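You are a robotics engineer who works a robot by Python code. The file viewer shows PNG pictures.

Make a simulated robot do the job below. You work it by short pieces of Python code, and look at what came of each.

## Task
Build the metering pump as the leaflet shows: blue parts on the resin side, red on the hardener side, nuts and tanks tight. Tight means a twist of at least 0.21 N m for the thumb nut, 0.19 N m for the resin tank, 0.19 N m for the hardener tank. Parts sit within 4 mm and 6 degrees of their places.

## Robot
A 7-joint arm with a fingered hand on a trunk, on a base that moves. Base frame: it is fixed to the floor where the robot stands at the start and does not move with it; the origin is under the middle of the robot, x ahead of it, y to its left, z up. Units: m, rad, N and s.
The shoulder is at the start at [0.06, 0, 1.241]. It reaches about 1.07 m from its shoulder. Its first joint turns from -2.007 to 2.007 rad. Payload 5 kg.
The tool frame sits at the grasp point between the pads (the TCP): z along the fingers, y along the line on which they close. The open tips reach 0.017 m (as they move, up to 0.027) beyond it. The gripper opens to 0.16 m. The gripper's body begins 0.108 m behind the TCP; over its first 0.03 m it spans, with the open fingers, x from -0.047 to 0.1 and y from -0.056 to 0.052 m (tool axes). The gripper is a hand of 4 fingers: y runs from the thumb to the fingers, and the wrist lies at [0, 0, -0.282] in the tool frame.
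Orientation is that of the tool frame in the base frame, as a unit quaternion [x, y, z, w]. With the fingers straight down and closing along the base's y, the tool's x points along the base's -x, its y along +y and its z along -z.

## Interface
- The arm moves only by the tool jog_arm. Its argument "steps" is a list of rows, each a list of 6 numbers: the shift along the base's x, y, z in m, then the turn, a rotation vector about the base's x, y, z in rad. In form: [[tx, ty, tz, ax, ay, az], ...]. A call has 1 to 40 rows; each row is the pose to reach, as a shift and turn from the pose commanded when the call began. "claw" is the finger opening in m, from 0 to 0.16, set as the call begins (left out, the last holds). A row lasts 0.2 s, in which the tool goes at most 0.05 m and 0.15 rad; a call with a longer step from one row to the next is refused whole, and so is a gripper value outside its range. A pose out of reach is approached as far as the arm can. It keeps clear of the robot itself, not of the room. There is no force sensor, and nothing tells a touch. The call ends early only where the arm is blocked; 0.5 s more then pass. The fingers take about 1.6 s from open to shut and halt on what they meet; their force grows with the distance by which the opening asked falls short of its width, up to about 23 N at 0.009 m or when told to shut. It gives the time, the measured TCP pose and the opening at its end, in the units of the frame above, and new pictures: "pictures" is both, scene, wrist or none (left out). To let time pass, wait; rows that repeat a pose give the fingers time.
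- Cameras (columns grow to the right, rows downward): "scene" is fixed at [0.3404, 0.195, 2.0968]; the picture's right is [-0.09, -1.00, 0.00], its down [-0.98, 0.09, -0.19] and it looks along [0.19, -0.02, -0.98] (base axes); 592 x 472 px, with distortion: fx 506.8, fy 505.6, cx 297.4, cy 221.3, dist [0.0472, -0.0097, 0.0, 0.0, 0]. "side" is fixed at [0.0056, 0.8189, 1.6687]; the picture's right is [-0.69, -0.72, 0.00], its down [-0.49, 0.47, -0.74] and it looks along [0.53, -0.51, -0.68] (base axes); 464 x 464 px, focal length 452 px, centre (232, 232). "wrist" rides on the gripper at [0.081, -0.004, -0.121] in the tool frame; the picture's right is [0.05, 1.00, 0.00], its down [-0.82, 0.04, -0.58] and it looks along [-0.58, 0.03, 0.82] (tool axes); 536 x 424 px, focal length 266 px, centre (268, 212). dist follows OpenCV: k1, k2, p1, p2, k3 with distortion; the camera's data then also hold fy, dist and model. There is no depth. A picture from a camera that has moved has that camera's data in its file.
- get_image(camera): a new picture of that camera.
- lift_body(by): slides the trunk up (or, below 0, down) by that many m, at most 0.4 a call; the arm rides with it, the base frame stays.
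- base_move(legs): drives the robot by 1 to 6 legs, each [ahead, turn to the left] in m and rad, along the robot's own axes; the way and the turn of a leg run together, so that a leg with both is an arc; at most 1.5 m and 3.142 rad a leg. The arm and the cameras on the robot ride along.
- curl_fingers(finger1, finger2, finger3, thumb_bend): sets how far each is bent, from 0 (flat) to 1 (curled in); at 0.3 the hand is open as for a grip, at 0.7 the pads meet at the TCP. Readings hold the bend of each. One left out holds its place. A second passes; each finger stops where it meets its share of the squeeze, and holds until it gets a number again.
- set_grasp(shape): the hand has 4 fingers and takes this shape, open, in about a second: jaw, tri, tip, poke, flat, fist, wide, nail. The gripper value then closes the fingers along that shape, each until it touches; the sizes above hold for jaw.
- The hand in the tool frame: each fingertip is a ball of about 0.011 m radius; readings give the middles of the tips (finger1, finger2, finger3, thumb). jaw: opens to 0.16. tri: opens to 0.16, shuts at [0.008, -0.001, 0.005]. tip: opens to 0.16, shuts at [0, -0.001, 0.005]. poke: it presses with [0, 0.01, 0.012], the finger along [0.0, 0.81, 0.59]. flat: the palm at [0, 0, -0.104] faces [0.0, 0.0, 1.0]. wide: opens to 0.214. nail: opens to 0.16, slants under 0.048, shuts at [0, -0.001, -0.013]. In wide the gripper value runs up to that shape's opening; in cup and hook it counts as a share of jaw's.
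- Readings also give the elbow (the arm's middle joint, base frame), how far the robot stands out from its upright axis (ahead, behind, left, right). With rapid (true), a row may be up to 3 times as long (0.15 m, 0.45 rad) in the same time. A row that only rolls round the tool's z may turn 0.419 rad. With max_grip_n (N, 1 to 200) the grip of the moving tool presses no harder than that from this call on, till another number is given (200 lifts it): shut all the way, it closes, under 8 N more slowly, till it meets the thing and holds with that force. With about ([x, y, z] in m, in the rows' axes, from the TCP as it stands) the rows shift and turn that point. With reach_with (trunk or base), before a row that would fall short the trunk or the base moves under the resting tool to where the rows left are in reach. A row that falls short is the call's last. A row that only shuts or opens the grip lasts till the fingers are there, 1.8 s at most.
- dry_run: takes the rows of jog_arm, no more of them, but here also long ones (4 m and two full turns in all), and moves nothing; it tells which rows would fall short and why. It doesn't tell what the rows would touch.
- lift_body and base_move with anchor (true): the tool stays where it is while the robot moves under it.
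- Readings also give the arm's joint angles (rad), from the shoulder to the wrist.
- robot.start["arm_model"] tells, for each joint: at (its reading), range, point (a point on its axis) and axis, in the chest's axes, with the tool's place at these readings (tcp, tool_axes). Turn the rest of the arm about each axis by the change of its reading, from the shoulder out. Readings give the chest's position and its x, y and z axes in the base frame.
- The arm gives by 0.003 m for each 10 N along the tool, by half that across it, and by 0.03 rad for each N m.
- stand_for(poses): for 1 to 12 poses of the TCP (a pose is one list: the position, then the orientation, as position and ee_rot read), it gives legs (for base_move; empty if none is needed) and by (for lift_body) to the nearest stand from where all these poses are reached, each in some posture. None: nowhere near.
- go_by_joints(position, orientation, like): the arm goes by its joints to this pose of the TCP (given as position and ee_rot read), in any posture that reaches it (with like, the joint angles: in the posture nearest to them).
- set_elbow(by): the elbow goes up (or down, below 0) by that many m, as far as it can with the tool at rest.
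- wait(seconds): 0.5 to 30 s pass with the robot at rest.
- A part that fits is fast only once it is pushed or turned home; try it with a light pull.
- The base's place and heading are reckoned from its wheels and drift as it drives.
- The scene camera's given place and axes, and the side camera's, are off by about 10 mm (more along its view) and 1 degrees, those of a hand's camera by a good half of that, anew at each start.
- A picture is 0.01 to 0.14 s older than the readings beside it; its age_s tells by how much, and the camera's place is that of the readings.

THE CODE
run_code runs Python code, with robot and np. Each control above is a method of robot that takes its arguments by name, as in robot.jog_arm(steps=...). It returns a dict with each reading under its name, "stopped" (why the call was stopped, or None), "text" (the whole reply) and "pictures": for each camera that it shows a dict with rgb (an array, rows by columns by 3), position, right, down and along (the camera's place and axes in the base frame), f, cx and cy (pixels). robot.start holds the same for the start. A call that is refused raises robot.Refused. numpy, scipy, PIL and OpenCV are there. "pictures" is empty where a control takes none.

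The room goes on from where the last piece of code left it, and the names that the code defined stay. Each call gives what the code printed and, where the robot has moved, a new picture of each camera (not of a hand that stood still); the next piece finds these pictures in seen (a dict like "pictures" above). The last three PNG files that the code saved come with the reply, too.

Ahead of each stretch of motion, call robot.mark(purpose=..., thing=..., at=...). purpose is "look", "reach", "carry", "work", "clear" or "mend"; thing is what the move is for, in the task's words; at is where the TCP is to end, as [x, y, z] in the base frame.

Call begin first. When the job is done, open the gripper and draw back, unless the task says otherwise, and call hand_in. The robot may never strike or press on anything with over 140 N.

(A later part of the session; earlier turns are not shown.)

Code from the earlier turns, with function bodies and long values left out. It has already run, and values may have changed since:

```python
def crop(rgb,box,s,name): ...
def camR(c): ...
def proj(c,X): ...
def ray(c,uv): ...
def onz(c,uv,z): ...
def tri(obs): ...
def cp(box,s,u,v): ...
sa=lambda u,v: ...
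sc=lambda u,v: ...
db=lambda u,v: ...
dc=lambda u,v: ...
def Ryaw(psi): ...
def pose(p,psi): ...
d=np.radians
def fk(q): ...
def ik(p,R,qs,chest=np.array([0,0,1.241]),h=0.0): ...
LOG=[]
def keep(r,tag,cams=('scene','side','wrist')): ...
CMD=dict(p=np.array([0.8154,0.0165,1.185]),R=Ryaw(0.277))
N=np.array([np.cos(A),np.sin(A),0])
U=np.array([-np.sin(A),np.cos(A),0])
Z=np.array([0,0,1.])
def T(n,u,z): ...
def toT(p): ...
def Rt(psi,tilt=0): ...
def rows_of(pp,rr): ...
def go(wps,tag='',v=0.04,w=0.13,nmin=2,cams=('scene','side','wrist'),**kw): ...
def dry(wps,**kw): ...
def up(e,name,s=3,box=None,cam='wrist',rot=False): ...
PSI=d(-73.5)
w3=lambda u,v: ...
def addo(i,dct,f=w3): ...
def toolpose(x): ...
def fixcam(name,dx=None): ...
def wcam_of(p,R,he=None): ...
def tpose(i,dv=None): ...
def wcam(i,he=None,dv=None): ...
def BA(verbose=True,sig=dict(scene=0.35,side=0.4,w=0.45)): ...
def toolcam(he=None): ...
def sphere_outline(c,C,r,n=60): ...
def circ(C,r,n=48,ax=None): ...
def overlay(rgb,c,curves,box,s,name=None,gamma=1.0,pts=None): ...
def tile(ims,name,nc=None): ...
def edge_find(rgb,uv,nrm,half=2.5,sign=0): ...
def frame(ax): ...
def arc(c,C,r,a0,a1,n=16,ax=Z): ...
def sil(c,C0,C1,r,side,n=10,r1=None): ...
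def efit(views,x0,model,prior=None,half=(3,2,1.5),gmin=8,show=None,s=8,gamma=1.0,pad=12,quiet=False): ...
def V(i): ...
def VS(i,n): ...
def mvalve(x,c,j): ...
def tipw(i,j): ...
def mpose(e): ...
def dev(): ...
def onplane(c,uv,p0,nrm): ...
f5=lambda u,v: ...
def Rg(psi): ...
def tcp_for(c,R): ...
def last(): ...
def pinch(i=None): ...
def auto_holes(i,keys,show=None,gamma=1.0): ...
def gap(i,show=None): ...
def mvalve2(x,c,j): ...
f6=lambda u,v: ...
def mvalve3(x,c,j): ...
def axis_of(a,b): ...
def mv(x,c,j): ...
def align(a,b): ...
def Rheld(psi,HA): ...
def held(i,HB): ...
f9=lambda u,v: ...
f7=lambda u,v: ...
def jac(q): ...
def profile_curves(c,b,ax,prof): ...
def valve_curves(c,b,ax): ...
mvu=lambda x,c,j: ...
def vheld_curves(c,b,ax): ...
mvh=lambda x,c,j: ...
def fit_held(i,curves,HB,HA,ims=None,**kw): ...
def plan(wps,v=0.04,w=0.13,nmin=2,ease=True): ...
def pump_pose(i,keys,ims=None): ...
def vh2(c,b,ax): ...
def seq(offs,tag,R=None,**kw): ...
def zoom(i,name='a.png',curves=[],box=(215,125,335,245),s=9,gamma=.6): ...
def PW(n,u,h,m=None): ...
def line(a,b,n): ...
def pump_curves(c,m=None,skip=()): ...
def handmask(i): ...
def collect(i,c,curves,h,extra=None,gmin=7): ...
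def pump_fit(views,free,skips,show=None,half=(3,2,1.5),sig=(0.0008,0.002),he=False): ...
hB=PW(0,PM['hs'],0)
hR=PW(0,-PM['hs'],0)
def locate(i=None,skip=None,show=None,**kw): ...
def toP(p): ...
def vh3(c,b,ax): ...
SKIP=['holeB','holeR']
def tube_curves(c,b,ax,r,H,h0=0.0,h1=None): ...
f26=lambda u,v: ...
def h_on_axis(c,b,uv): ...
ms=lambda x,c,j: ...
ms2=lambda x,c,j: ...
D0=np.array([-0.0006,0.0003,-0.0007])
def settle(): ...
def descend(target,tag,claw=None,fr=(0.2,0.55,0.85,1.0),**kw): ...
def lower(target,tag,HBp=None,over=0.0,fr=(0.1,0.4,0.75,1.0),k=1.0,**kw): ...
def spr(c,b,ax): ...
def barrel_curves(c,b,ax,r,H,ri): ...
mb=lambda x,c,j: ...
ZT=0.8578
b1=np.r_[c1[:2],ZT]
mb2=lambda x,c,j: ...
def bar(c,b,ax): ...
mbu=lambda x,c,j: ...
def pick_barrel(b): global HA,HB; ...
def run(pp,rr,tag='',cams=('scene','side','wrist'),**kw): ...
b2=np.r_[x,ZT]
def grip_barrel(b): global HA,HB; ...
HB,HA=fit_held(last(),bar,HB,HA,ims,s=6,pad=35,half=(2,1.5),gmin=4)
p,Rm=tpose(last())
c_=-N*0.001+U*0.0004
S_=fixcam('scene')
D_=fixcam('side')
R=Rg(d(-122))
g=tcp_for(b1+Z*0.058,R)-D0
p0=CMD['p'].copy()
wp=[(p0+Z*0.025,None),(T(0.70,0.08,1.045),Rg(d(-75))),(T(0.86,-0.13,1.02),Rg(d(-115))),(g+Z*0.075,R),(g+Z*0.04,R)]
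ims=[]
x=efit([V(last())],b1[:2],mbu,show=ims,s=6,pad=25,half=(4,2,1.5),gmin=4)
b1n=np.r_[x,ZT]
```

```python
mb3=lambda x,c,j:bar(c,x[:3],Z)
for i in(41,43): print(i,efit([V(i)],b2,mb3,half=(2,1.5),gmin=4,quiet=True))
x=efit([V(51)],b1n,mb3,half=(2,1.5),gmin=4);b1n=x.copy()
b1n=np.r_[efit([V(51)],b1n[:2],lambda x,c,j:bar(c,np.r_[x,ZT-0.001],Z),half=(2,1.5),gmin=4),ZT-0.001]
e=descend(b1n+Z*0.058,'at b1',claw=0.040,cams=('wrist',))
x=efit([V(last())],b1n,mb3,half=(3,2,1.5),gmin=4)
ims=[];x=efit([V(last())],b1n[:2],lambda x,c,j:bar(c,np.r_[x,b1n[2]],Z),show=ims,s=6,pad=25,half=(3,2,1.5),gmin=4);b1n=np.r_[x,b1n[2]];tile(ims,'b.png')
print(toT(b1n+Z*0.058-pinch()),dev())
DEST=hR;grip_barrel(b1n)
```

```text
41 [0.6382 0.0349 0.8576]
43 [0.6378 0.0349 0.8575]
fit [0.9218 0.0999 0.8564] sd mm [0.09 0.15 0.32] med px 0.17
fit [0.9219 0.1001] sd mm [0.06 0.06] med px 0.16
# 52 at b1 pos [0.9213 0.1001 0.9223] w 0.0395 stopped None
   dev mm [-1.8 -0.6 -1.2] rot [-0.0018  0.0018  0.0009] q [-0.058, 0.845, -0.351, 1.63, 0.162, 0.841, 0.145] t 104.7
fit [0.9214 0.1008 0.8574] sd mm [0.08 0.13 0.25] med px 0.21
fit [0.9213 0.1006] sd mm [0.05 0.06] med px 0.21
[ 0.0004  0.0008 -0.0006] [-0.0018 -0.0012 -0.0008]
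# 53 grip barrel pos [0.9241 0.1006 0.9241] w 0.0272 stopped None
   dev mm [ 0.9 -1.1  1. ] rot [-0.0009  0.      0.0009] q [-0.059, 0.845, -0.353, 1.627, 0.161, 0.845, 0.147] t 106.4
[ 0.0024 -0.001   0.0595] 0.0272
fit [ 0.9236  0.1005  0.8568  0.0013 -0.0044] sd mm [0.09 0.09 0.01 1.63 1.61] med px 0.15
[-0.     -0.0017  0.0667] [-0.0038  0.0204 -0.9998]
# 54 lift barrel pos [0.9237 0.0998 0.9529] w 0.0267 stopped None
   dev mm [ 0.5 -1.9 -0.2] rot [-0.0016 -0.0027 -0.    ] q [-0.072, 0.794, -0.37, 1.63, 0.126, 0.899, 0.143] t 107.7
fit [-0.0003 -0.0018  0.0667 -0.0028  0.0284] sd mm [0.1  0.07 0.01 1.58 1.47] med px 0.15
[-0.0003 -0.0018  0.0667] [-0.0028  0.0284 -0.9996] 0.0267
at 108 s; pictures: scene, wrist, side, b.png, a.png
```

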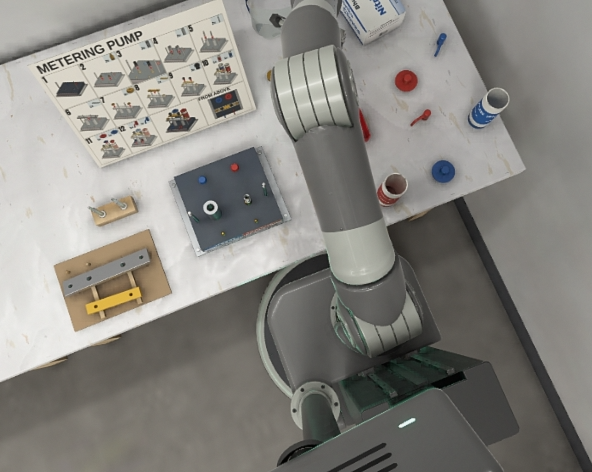

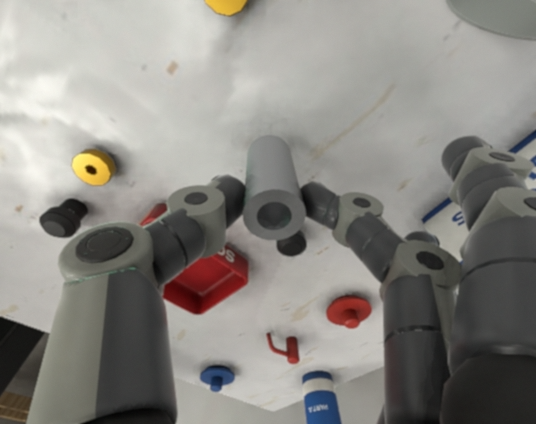

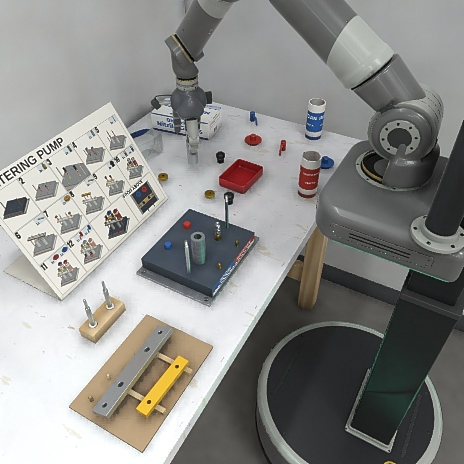

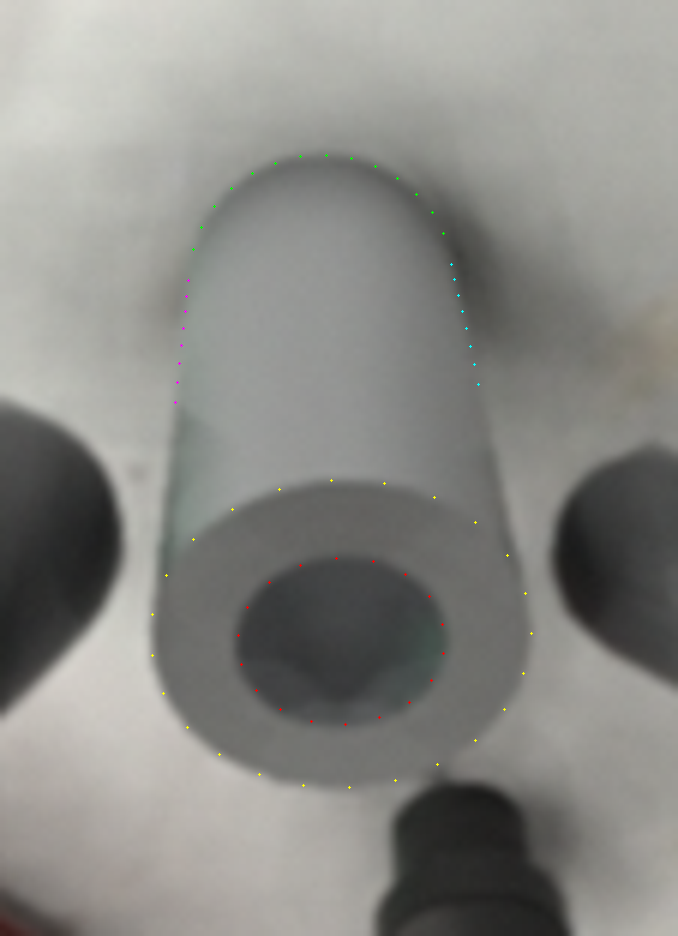

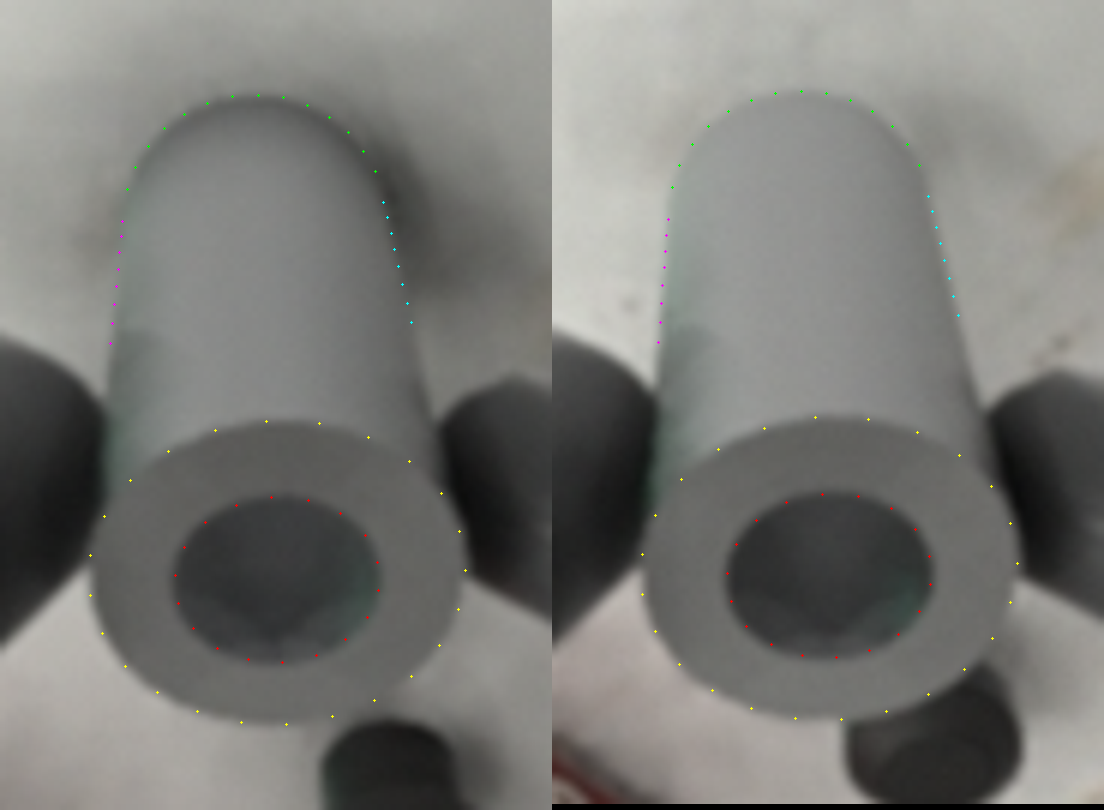

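```python
def fit_held(i,curves,HB,HA,ims=None,zp=1e-5,**kw):
    rgb=LOG[i]['pics']['wrist']['rgb'];c=toolcam()
    m=lambda x,c,j:curves(c,x[:3],frame([x[3],x[4],-1]))
    x=efit([(rgb,c)],[*HB,HA[0]/-HA[2],HA[1]/-HA[2]],m,show=ims,prior=[1,1,zp,.2,.2],**kw)
    return x[:3],frame([x[3],x[4],-1])
for i in(45,46,54): fit_held(i,bar,HB,HA,zp=1,half=(3,2,1.5),gmin=4)
HB,HA=fit_held(54,bar,HB-[0,0,0.001],HA,zp=0.0003,half=(3,2,1.5),gmin=4)
R=Rheld(d(-80),HA);g=hR+Z*0.057-R.apply(HB)-D0
p0=CMD['p'].copy()
wp=[(p0+Z*0.04,None),(T(0.80,-0.03,1.06),Rheld(d(-100),HA)),(g+Z*0.04+N*0.04,R),(g+Z*0.025,R),(g,R)]
e=go(wp,'barrel over R')
ims=[];locate(show=ims,skip=SKIP+['rodR','thrR']);HB,HA=fit_held(last(),bar,HB,HA,ims,s=6,pad=35,half=(2,1.5),gmin=4);print(HB,HA)
p,Rm=tpose(last());print(toP(held(last(),HB)),toT(Rm.apply(HA)),dev());tile(ims,'a.png')
```

```text
fit [-0.0003 -0.0008  0.0649 -0.0056  0.0243] sd mm [0.13 0.07 0.25 1.98 1.37] med px 0.13
fit [-0.0002 -0.0005  0.0646 -0.0041  0.0208] sd mm [0.17 0.08 0.25 2.19 1.49] med px 0.12
fit [-0.     -0.0018  0.0658  0.0012  0.0286] sd mm [0.14 0.07 0.31 2.29 1.49] med px 0.15
fit [ 0.     -0.0018  0.0657  0.0016  0.0285] sd mm [0.12 0.07 0.23 2.05 1.49] med px 0.15
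# 55 barrel over R pos [0.6132 0.283  1.0168] w 0.0268 stopped None
   dev mm [-1.8 -0.2 -3.4] rot [-0.0028  0.0011  0.0024] q [-0.604, 0.213, -0.211, 2.377, -0.099, 0.618, 0.291] t 110.9
loc 55 dv [ 1.  -0.7 -0.1 -0.7 -0.3 -0.6] n 112 med 0.07
fit [ 0.0005 -0.002   0.0657 -0.0023  0.0325] sd mm [0.14 0.08 0.01 1.93 1.42] med px 0.16
[ 0.0005 -0.002   0.0657] [-0.0023  0.0325 -0.9995]
[ 0.0003 -0.0427  0.0545] [ 0.005  -0.0009  1.    ] [ 0.0002 -0.0005 -0.0032]
at 111 s; pictures: scene, wrist, side, a.png
```

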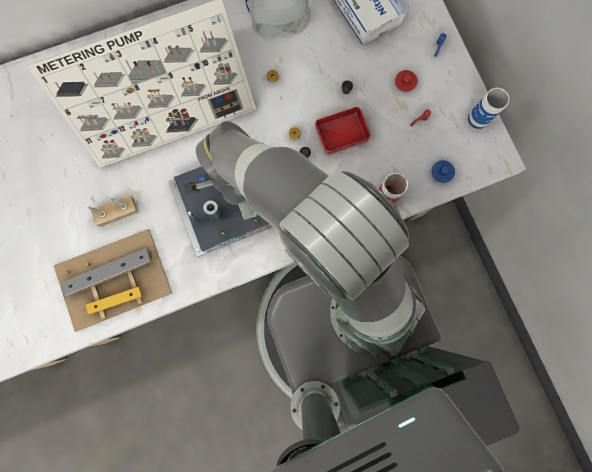

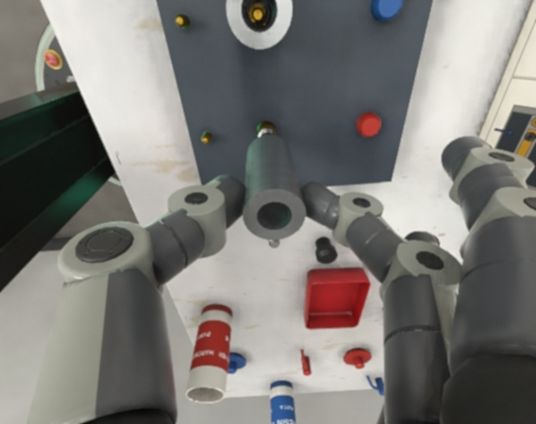

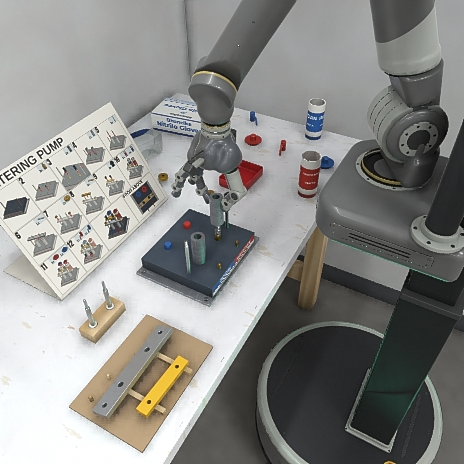

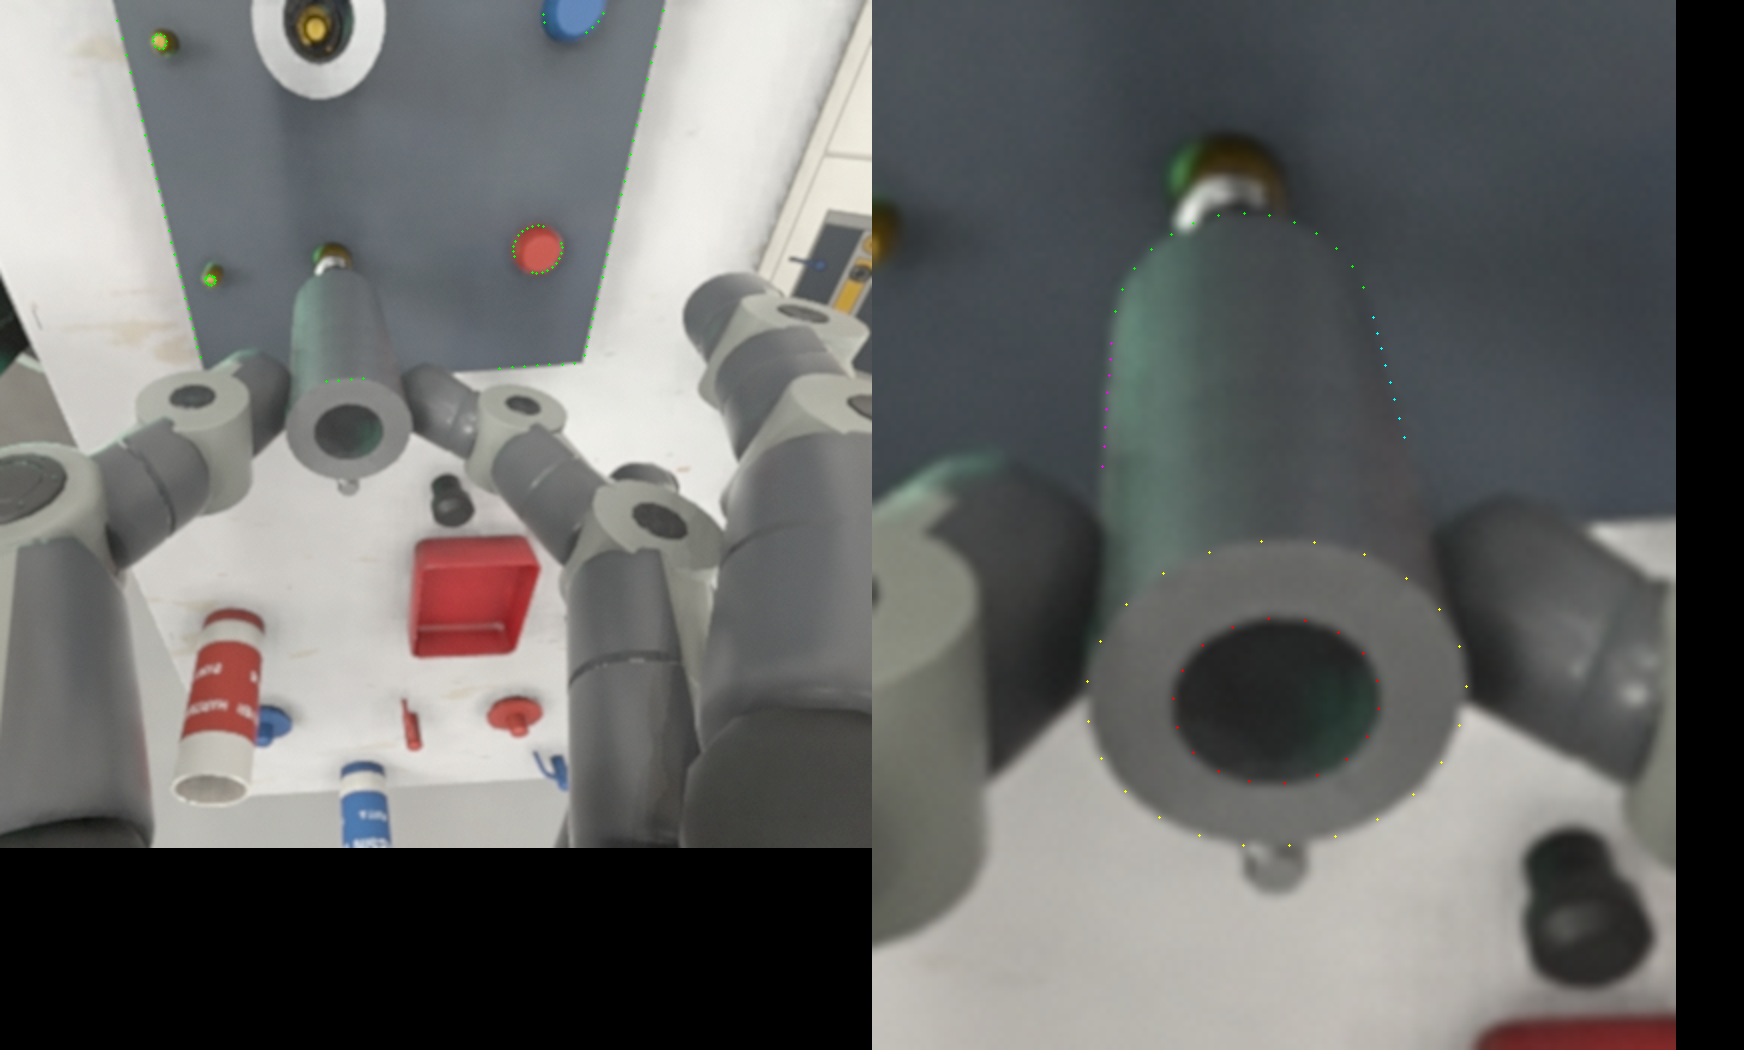

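```python
SK2=SKIP+['rodR','thrR']
e=lower(hR+Z*0.021+U*0.0003,'barrel half R',fr=(0.08,0.24,0.5,0.75,0.92,1.0),cams=('wrist',))
ims=[];locate(skip=SK2);HB,HA=fit_held(last(),bar,HB,HA,ims,s=5,pad=35,half=(2,1.5),gmin=4);print(HB,HA)
p,Rm=tpose(last());o=toP(held(last(),HB));print(o,toT(Rm.apply(HA)),dev())
assert o[2]<0.0235 and abs(HB[0])<0.002 and abs(o[0])<0.002 and abs(o[1]+0.042)<0.002
e=lower(hR,'barrel down R',fr=(0.1,0.25,0.55,0.85,1.0),over=0.001,k=0.4)
locate(skip=SK2);HB,HA=fit_held(last(),bar,HB,HA,ims,s=5,pad=35,half=(2,1.5),gmin=4);print(HB,HA)
p,Rm=tpose(last());print(toP(held(last(),HB)),toT(Rm.apply(HA)),dev());tile(ims,'a.png')
```

```text
# 56 barrel half R pos [0.6148 0.2831 0.9832] w 0.0268 stopped None
   dev mm [-0.1 -0.6 -2. ] rot [-0.0028  0.0011  0.0024] q [-0.579, 0.3, -0.187, 2.389, -0.031, 0.504, 0.288] t 112.4
loc 56 dv [ 0.3  0.2 -0.3 -0.6 -0.3 -1.4] n 96 med 0.1
fit [ 0.0004 -0.0019  0.0657 -0.0004  0.031 ] sd mm [0.11 0.12 0.01 1.58 1.89] med px 0.17
[ 0.0004 -0.0019  0.0657] [-0.0004  0.0309 -0.9995]
[ 0.0006 -0.0428  0.0206] [0.0042 0.0001 1.    ] [ 0.0005 -0.0008 -0.0021]
# 57 barrel down R pos [0.6137 0.2854 0.9626] w 0.0269 stopped None
   dev mm [-0.7  1.5 -0.6] rot [-0.0028  0.0011  0.0024] q [-0.565, 0.356, -0.168, 2.391, 0.009, 0.438, 0.291] t 113.6
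loc 57 dv [ 0.3 -1.1  0.5 -0.4  0.4 -1.8] n 95 med 0.11
fit [ 0.0005 -0.0019  0.0657 -0.0044  0.0295] sd mm [0.16 0.1  0.01 2.26 1.61] med px 0.14
[ 0.0005 -0.0019  0.0657] [-0.0044  0.0295 -0.9996]
[ 0.     -0.0412  0.0002] [ 0.0026 -0.0029  1.    ] [-0.      0.0002 -0.0006]
at 114 s; pictures: scene, wrist, side, a.png
```

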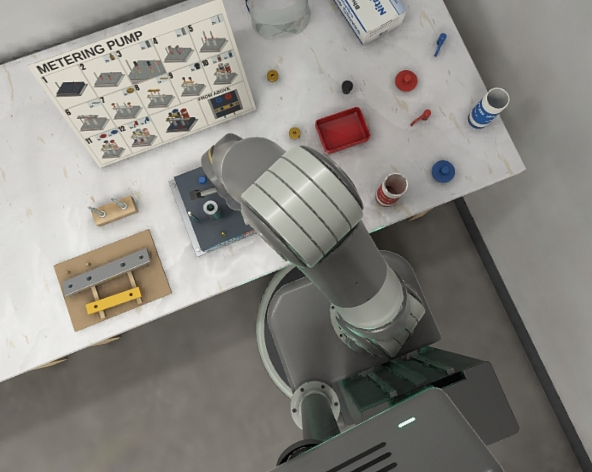

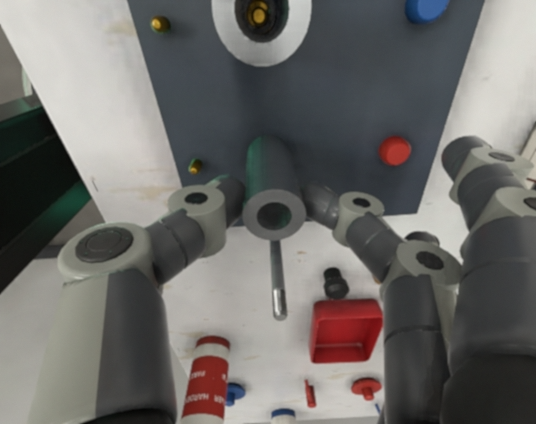

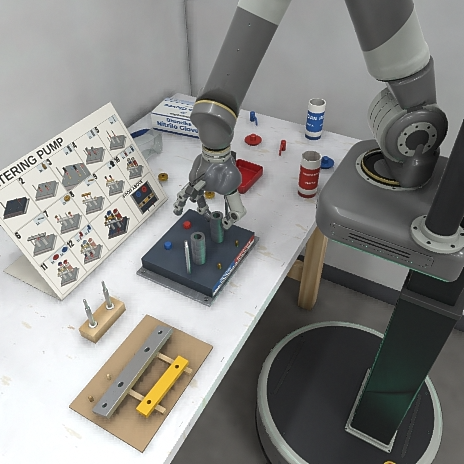

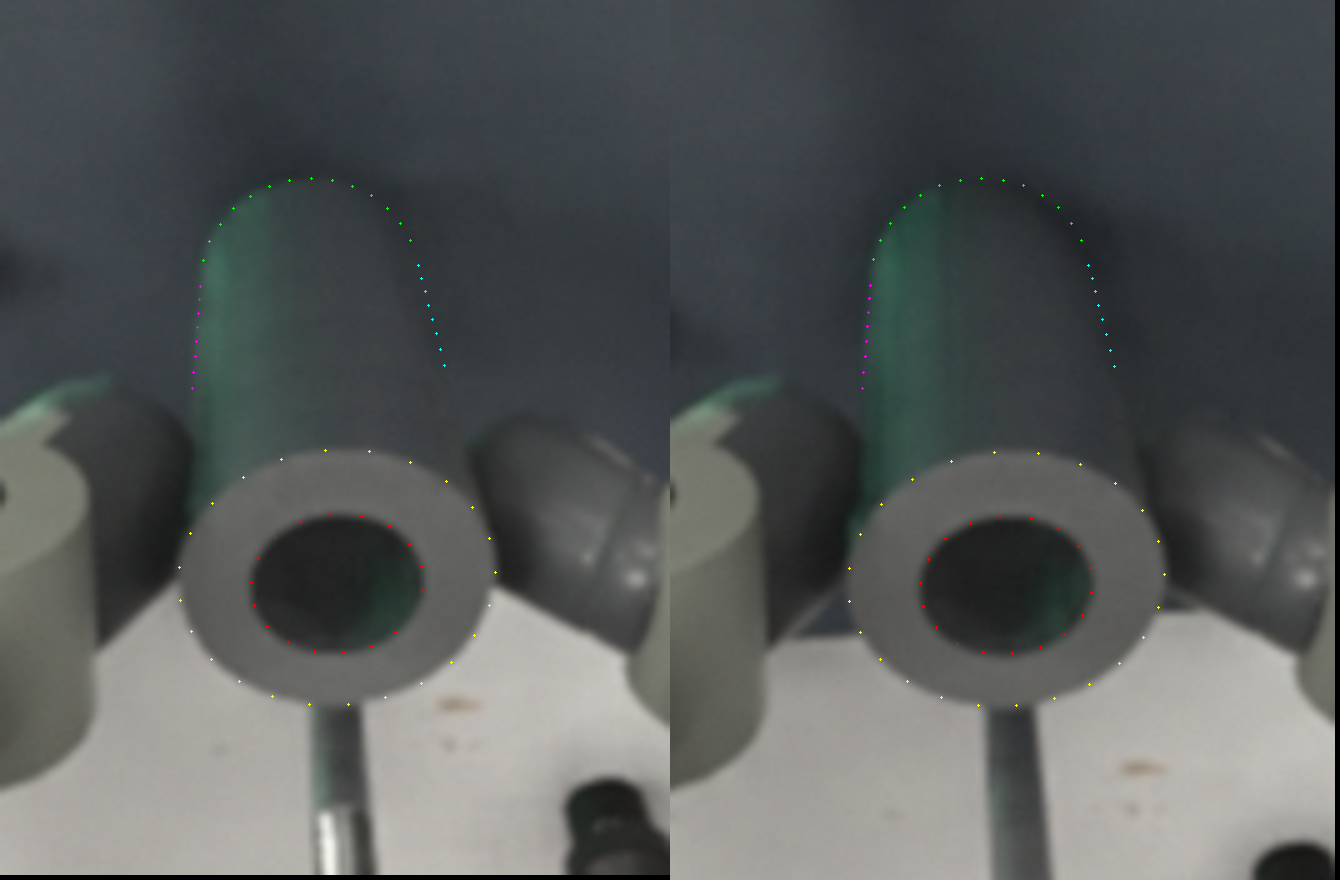

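```python
robot.mark(purpose='clear',thing='barrel',at=list(CMD['p']+Z*0.045))
e=seq([np.zeros(3),Z*0.001,Z*0.015,Z*0.042],'release barrel R',claw=0.044)
locate(skip=SK2);x=efit([V(last())],[*hR,0,0],lambda x,c,j:bar(c,x[:3],axis_of(x[3],x[4])),prior=[1,1,1e-5,.2,.2],half=(3,2,1.5),gmin=4)
print(toP(x[:3]),toP(x[:3]+0.0745*axis_of(x[3],x[4])));BARR=x[:3].copy()
def pist(c,hd,ax,rh=0.0078,rr=0.004,hs=0.06,rs=0.003,ht=0.085):
    """hd = centre of the head's top face"""
    return [arc(c,hd,rh,-120,120,14,ax),sil(c,hd+ax*0.012,hd+ax*(hs-0.004),rr,1,10),sil(c,hd+ax*0.012,hd+ax*(hs-0.004),rr,-1,10),sil(c,hd+ax*(hs+0.004),hd+ax*(ht-0.005),rs,1,6),sil(c,hd+ax*(hs+0.004),hd+ax*(ht-0.005),rs,-1,6),arc(c,hd+ax*hs,rr*0.9,-50,50,5,ax),arc(c,hd+ax*ht,0.0015,120,240,5,ax)]
f19=lambda u,v:cp((220,240),6,u,v)
for nm,a,sd,sn in[('p2 head',f19(255,288),dc(250,582),sc(418,378)),('p1 head',f19(640,280),dc(165,672),sc(311,420))]:
    print(nm,toT(tri([(wcam(19),a),(fixcam('side'),sd),(fixcam('scene'),sn)])[0]))
h2=tri([(wcam(19),f19(255,288)),(fixcam('side'),dc(250,582)),(fixcam('scene'),sc(418,378))])[0];h1=tri([(wcam(19),f19(640,280)),(fixcam('side'),dc(165,672)),(fixcam('scene'),sc(311,420))])[0]
print(h_on_axis(wcam(19),h2,f19(290,700)),h_on_axis(wcam(19),h2,f19(317,990)),h_on_axis(wcam(19),h1,f19(772,675)),h_on_axis(wcam(19),h1,f19(861,950)))
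ims=[]
mp=lambda x,c,j:pist(c,x[:3],axis_of(x[3],x[4]),*x[5:])
x2=efit([V(19),V(22),V(10),VS(0,'side'),VS(0,'scene')],[*h2,0,0,0.0078,0.004,0.06,0.003,0.085],mp,show=ims,s=4,half=(3,2,1.5))
x1=efit([V(19),V(22),V(10),VS(0,'side'),VS(0,'scene')],[*h1,0,0,*x2[5:]],mp,show=ims,s=4,half=(3,2,1.5))
tile(ims,'a.png',5)
```

```text
# 58 release barrel R pos [0.6127 0.2828 1.0042] w 0.0438 stopped None
   dev mm [-1.7 -1.1 -1. ] rot [-0.0013 -0.0001 -0.0004] q [-0.599, 0.237, -0.201, 2.391, -0.075, 0.571, 0.298] t 115.7
loc 58 dv [ 0.1 -0.1  0.7  0.9 -0.3  0.4] n 114 med 0.08
fit [ 0.6142  0.2844  0.8967 -0.0008 -0.0004] sd mm [0.11 0.15 0.01 1.73 2.23] med px 0.1
[ 0.     -0.0413  0.    ] [-0.0001 -0.0413  0.0745]
p2 head [0.773  0.3836 0.8835]
p1 head [0.7718 0.4375 0.8843]
(np.float64(0.0548), np.float64(0.40711620937072446)) (np.float64(0.08159999999999999), np.float64(0.5324853218090854)) (np.float64(0.054599999999999996), np.float64(0.5216907034444873)) (np.float64(0.08120000000000001), np.float64(0.049350357635946286))
fit [ 0.6332  0.5874  0.8829 -0.0424 -0.0093  0.007   0.0048  0.0595  0.0027  0.082 ] sd mm [0.51 0.19 0.42 7.99 3.22 0.12 0.08 0.47 0.05 0.5 ] med px 0.41
fit [ 0.6149  0.6383  0.8832 -0.0005 -0.0007  0.0051  0.0047  0.0593  0.0028  0.0831] sd mm [0.39 0.29 0.37 6.56 4.98 0.18 0.05 0.42 0.06 0.41] med px 0.26
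at 116 s; pictures: scene, wrist, side, a.png
```

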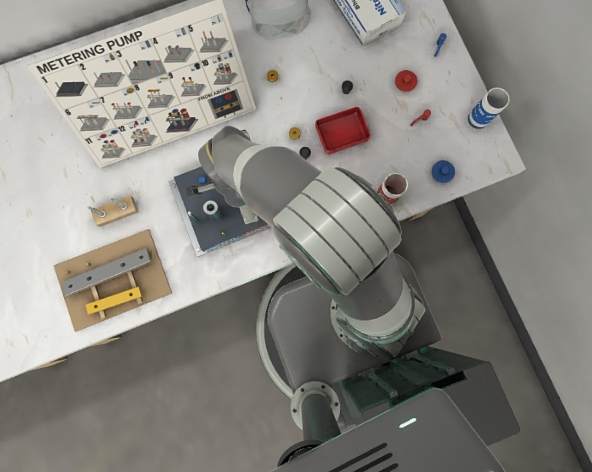

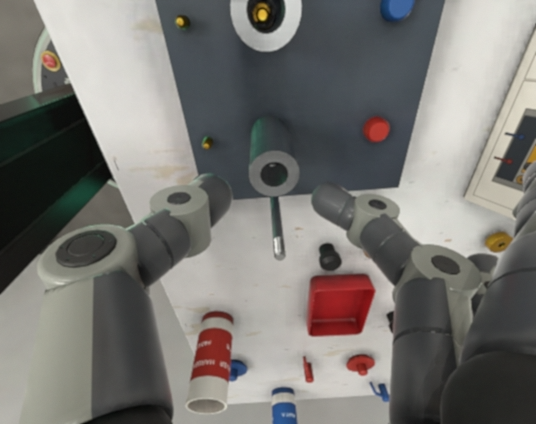

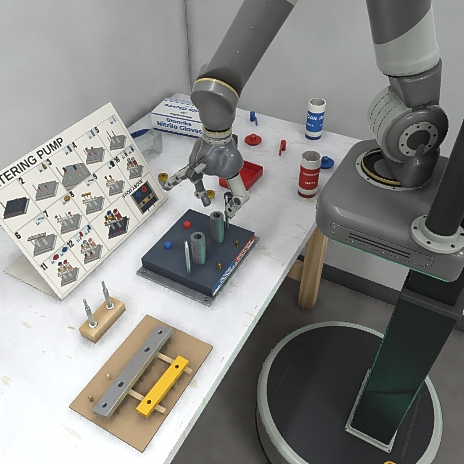

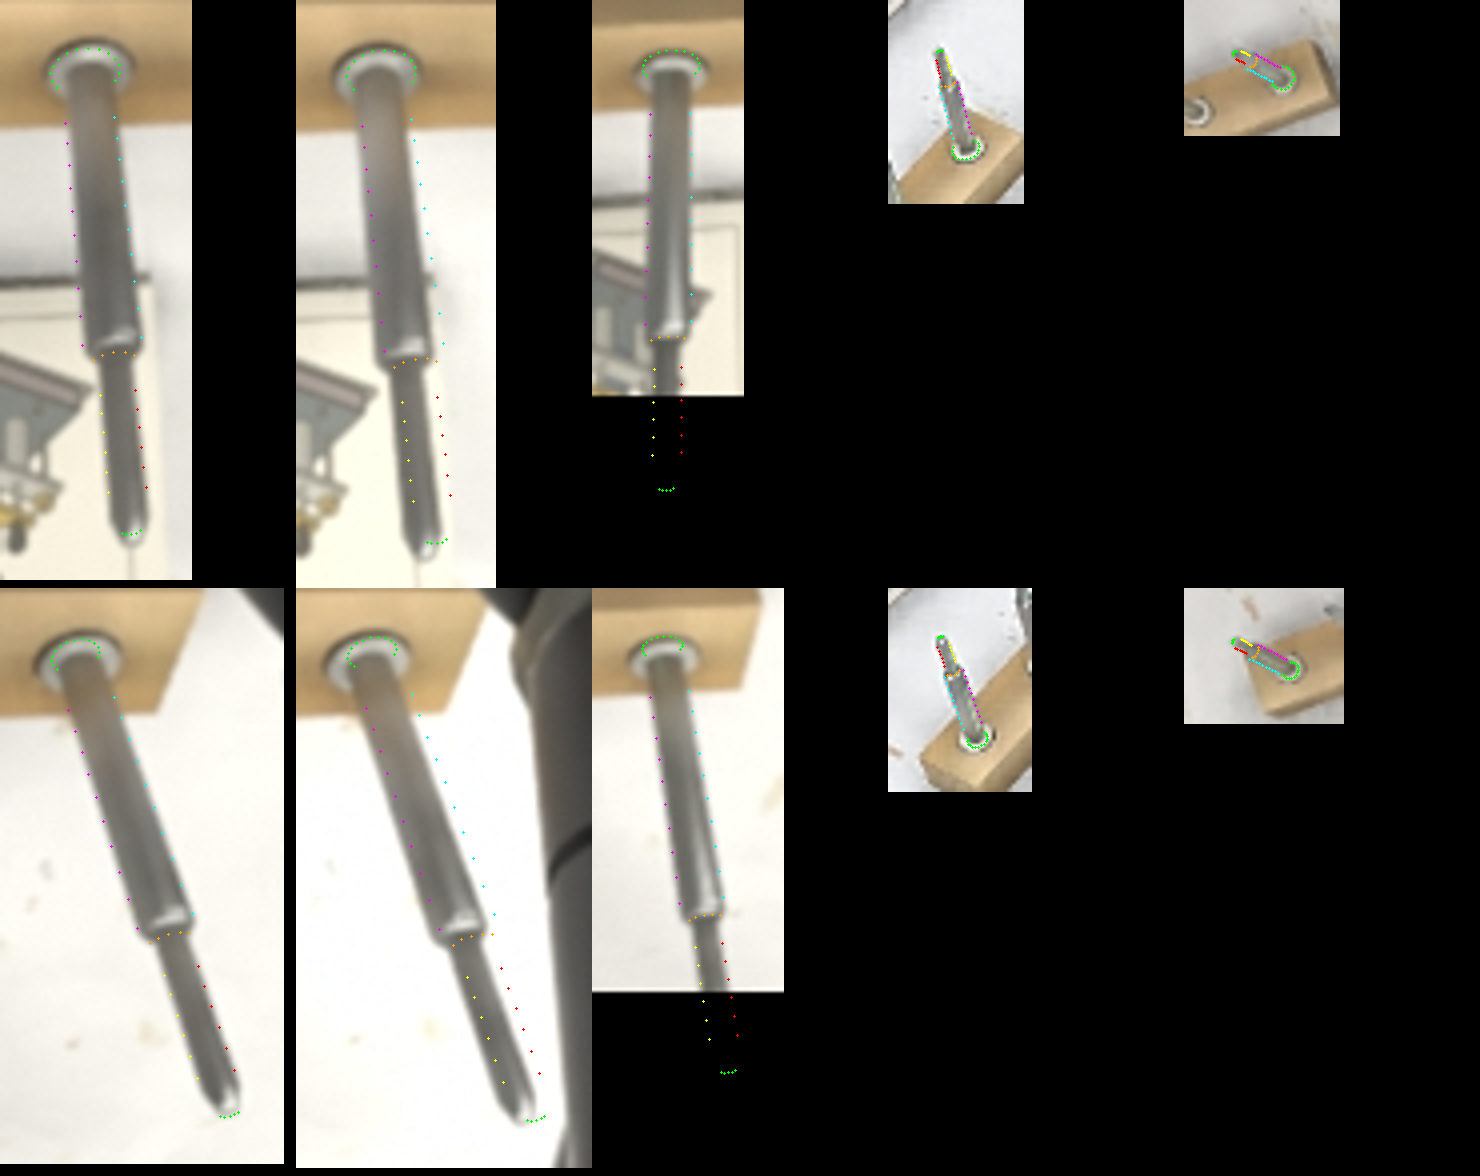

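```python
ZH=0.8837;q1=np.r_[h1[:2],ZH];q2=np.r_[h2[:2],ZH]
TILT=d(-3.2);R=Rg(PSI);g=tcp_for(q1+Z*0.047,R)-D0
robot.mark(purpose='reach',thing='piston',at=list(g))
p0=CMD['p'].copy()
wp=[(p0+Z*0.03,None),(T(0.70,0.25,1.04),R),(g+Z*0.085-U*0.02,R),(g+Z*0.052,R)]
e=go(wp,'over q1',claw=0.022)
def pistw(c,hd,ax): return [arc(c,hd,0.0078,-100,100,14,ax),sil(c,hd+ax*0.02,hd+ax*0.052,.0047,1,10),sil(c,hd+ax*0.02,hd+ax*0.052,.0047,-1,10),sil(c,hd+ax*0.066,hd+ax*0.078,.003,1,5),sil(c,hd+ax*0.066,hd+ax*0.078,.003,-1,5),arc(c,hd+ax*0.082,0.0017,0,320,9,ax)]
zoom(last(),'a.png',pistw(wcam(last()),q1,Z)+pistw(wcam(last()),q2,Z),box=(215,90,335,290),s=8,gamma=.9)
```

```text
# 59 over q1 pos [0.614  0.6372 0.9885] w 0.021 stopped None
   dev mm [-2.3 -1.2 -2.1] rot [-0.0021 -0.0016  0.0001] q [-0.923, 0.801, -0.103, 1.438, -0.23, 1.012, 0.546] t 118.9
at 119 s; pictures: scene, wrist, side, a.png
```

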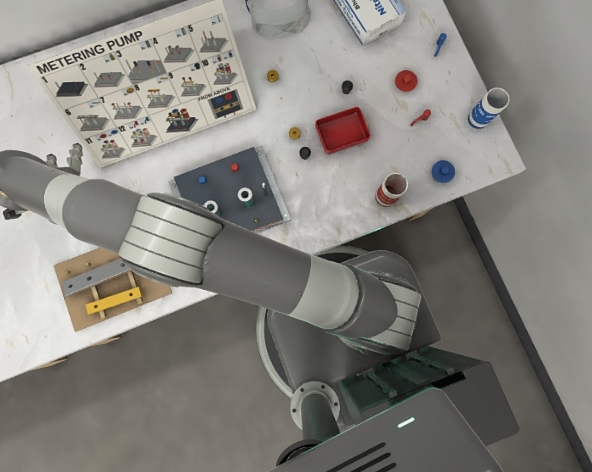

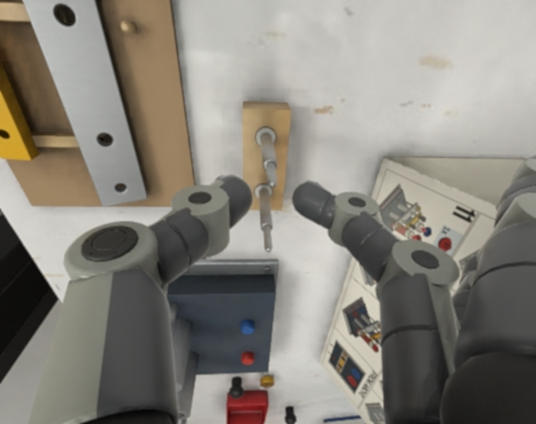

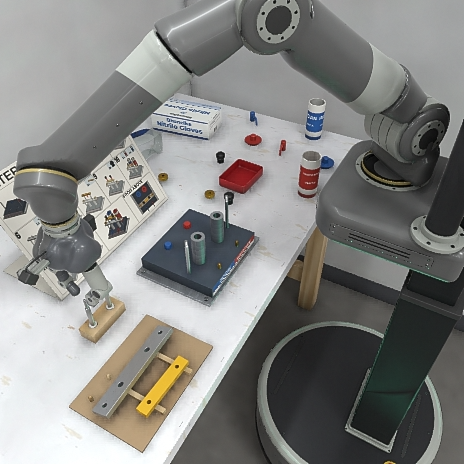

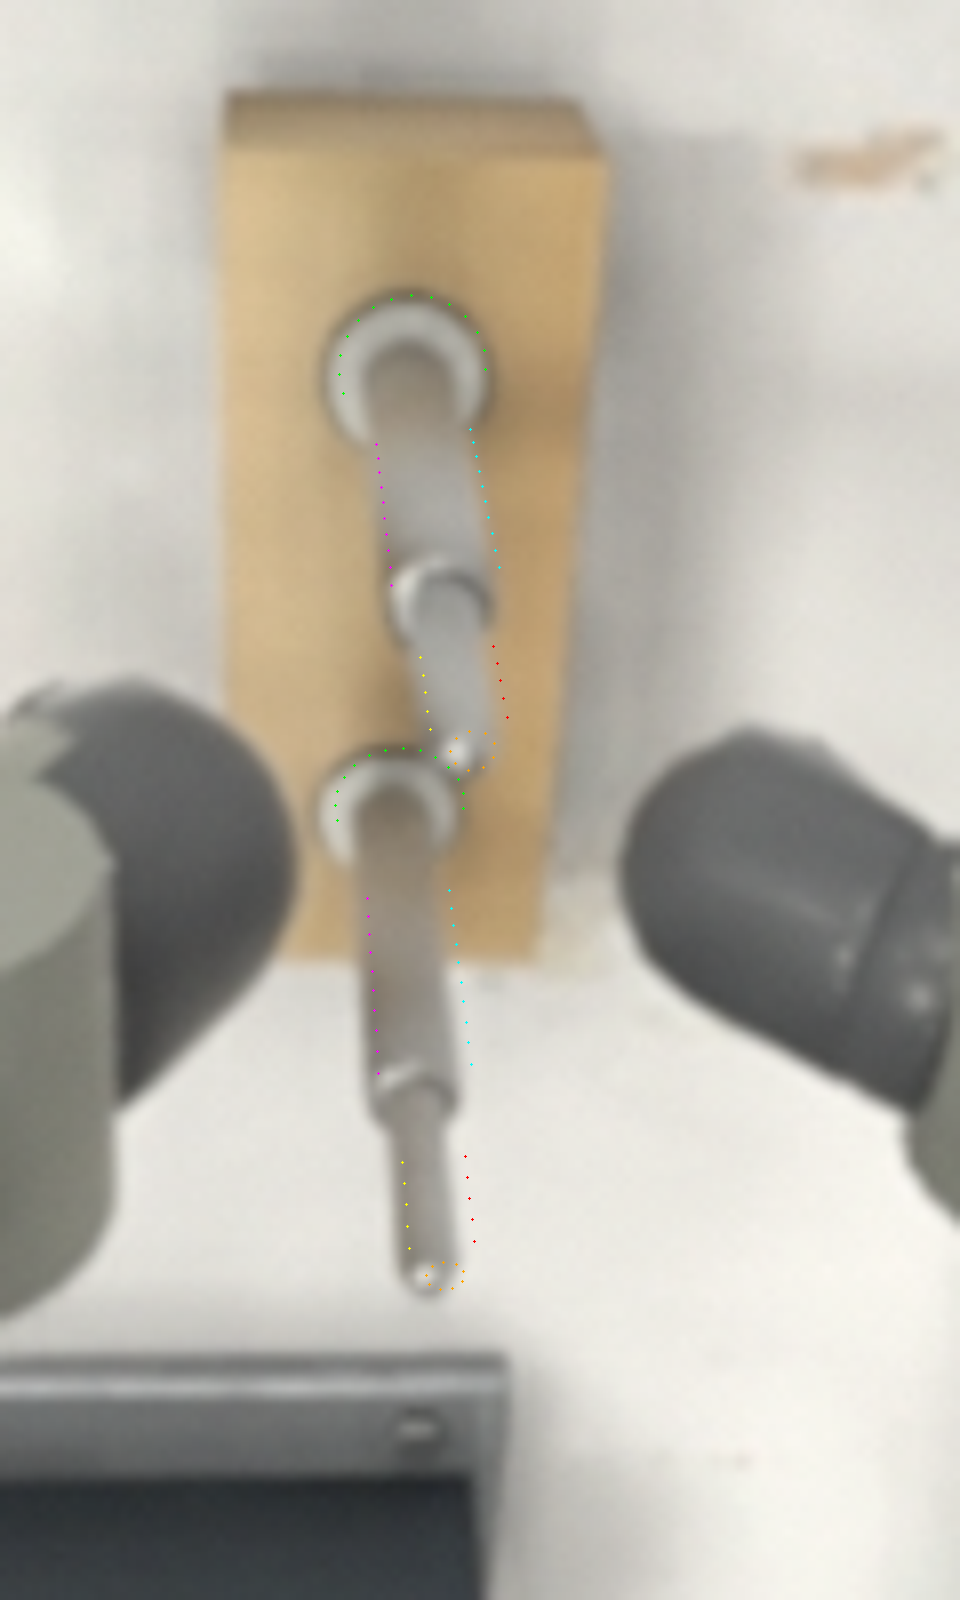

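```python
def pistx(c,hd,ax,rh,rr,rs,hs): return [arc(c,hd,rh,-110,110,16,ax),sil(c,hd+ax*0.02,hd+ax*0.052,rr,1,10),sil(c,hd+ax*0.02,hd+ax*0.052,rr,-1,10),sil(c,hd+ax*0.068,hd+ax*0.078,rs,1,5),sil(c,hd+ax*0.068,hd+ax*0.078,rs,-1,5),arc(c,hd+ax*hs,rr,-80,80,9,ax)]
ims=[]
x=efit([V(59)],[*(q1-N*0.0008)[:2],0.008,.0047,.003,0.055],lambda x,c,j:pistx(c,np.r_[x[:2],ZH],Z,*x[2:]),show=ims,s=10,half=(2,1.5),gmin=5);q1=np.r_[x[:2],ZH]
xx=efit([V(59)],[*(q2-N*0.0012)[:2],0.008,.0047,.003,0.055],lambda x,c,j:pistx(c,np.r_[x[:2],ZH],Z,*x[2:]),show=ims,s=10,half=(2,1.5),gmin=5);q2=np.r_[xx[:2],ZH]
PD=(x[2:]+xx[2:])/2;print(PD,toT(q1),toT(q2));tile(ims,'b.png')
e=descend(q1+Z*0.046,'at q1',claw=0.018,fr=(0.12,0.35,0.65,0.9,1.0),cams=('wrist',))
ims=[];x=efit([V(last())],q1[:2],lambda x,c,j:pistx(c,np.r_[x[:2],ZH],Z,*PD),show=ims,s=8,pad=30,half=(3,2,1.5),gmin=5);q1=np.r_[x[:2],ZH];tile(ims,'a.png')
print(toT(q1+Z*0.046-pinch()),dev(),gap(last()))
```

```text
fit [0.6156 0.6373 0.0081 0.005  0.0029 0.0582] sd mm [0.09 0.15 0.11 0.08 0.08 0.56] med px 0.11
fit [0.6315 0.5853 0.0081 0.0047 0.0028 0.0545] sd mm [0.09 0.18 0.12 0.07 0.08 0.41] med px 0.07
[0.0081 0.0049 0.0029 0.0563] [0.7713 0.4362 0.8837] [0.7717 0.3818 0.8837]
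# 60 at q1 pos [0.6161 0.6366 0.9373] w 0.0189 stopped None
   dev mm [-0.6 -1.1 -0.9] rot [ 0.0006 -0.0012  0.0002] q [-0.916, 0.881, -0.094, 1.44, -0.199, 0.913, 0.576] t 120.4
fit [0.6166 0.6377] sd mm [0.07 0.09] med px 0.36
[ 0.0002  0.0011 -0.0002] [-0.0001 -0.0011 -0.0011] [-0.0098  0.0085]
at 120 s; pictures: scene, wrist, side, b.png, a.png
```

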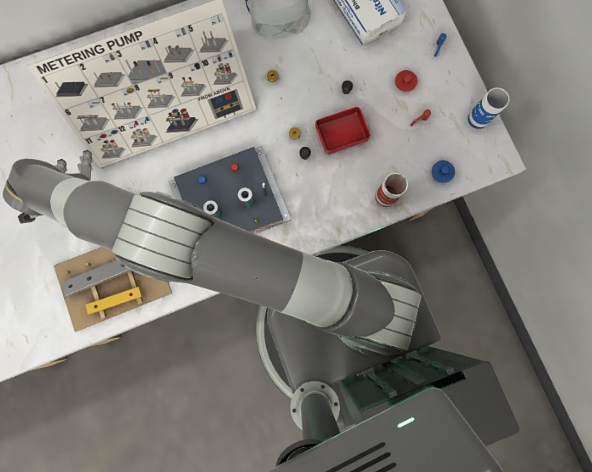

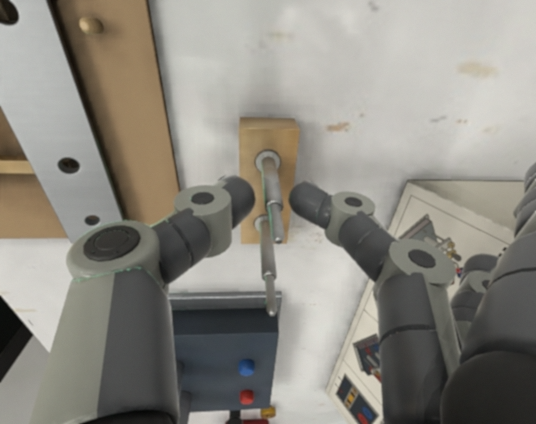

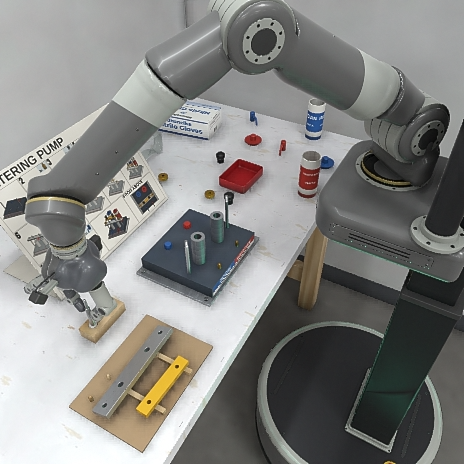

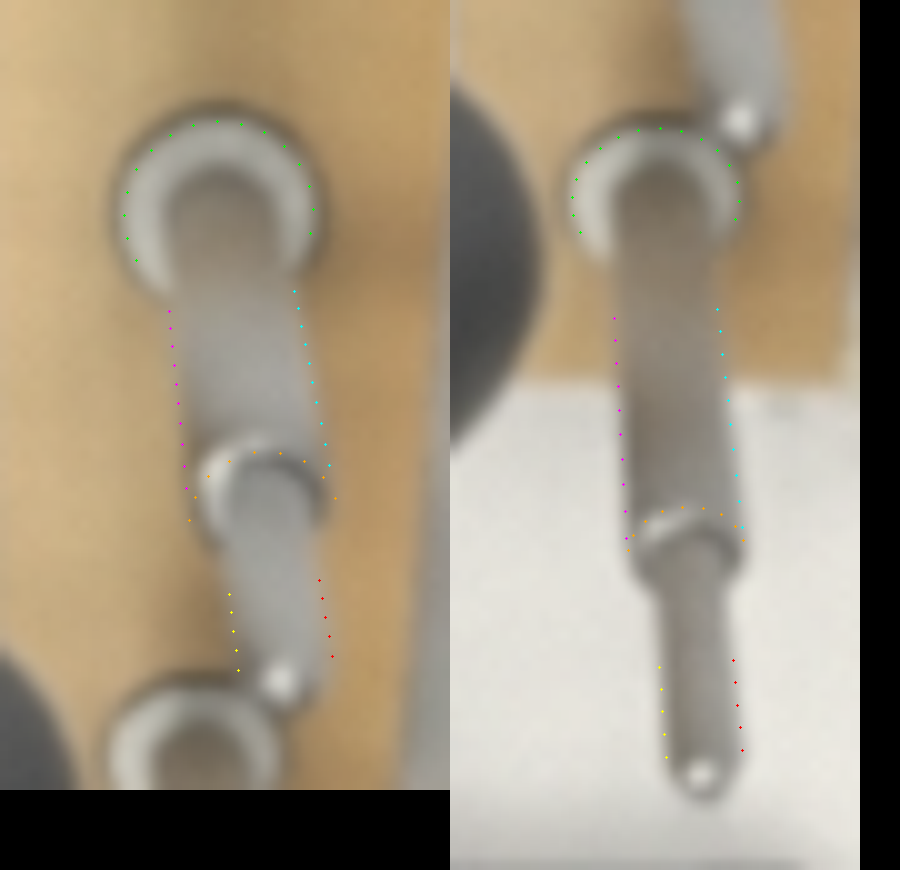

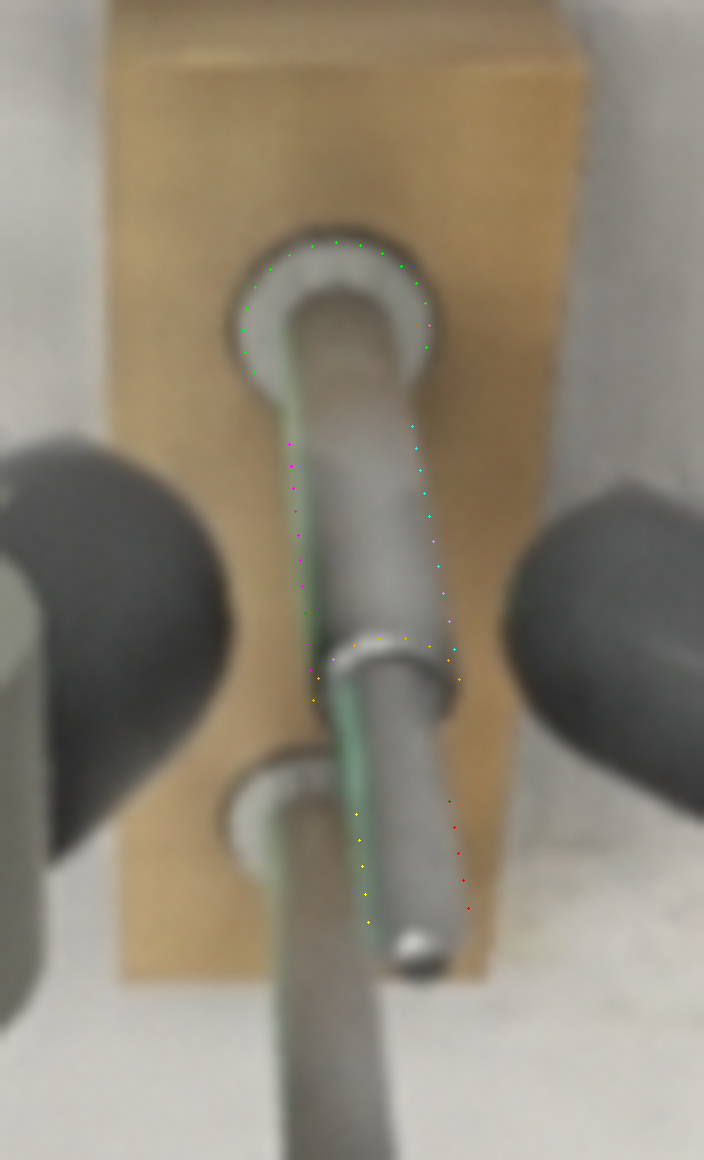

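```python
err=q1+Z*0.046-pinch()+N*0.0004
e=seq([err*[1.2,1.2,0]]*3,'grip q1',claw=0.0,max_grip_n=7,cams=('wrist',));i0=last();print(toT(pinch()-q1),e['r']['width'])
assert 0.002<e['r']['width']<0.0095
robot.mark(purpose='carry',thing='piston',at=list(hR+Z*0.12))
e=seq([np.zeros(3),Z*0.004,Z*0.012,Z*0.025,Z*0.042],'lift q1',max_grip_n=12)
tile([zoom(i,None,box=(240,135,305,255),s=9,gamma=.9) for i in (i0,last())],'a.png')
up(e,'b.png',10,box=(70,270,135,345),cam='side')
```

```text
# 61 grip q1 pos [0.6157 0.6383 0.9369] w 0.007 stopped None
   dev mm [-1.4 -0.9 -1.3] rot [ 0.0006 -0.0012  0.0002] q [-0.915, 0.887, -0.094, 1.429, -0.201, 0.92, 0.574] t 121.5
[0.0006 0.0003 0.0461] 0.007
# 62 lift q1 pos [0.6161 0.6391 0.9793] w 0.0069 stopped None
   dev mm [-1.  -0.1 -0.9] rot [ 0.0011 -0.004   0.0002] q [-0.92, 0.819, -0.101, 1.436, -0.225, 0.993, 0.552] t 123.0
at 123 s; pictures: scene, wrist, side, a.png, b.png
```

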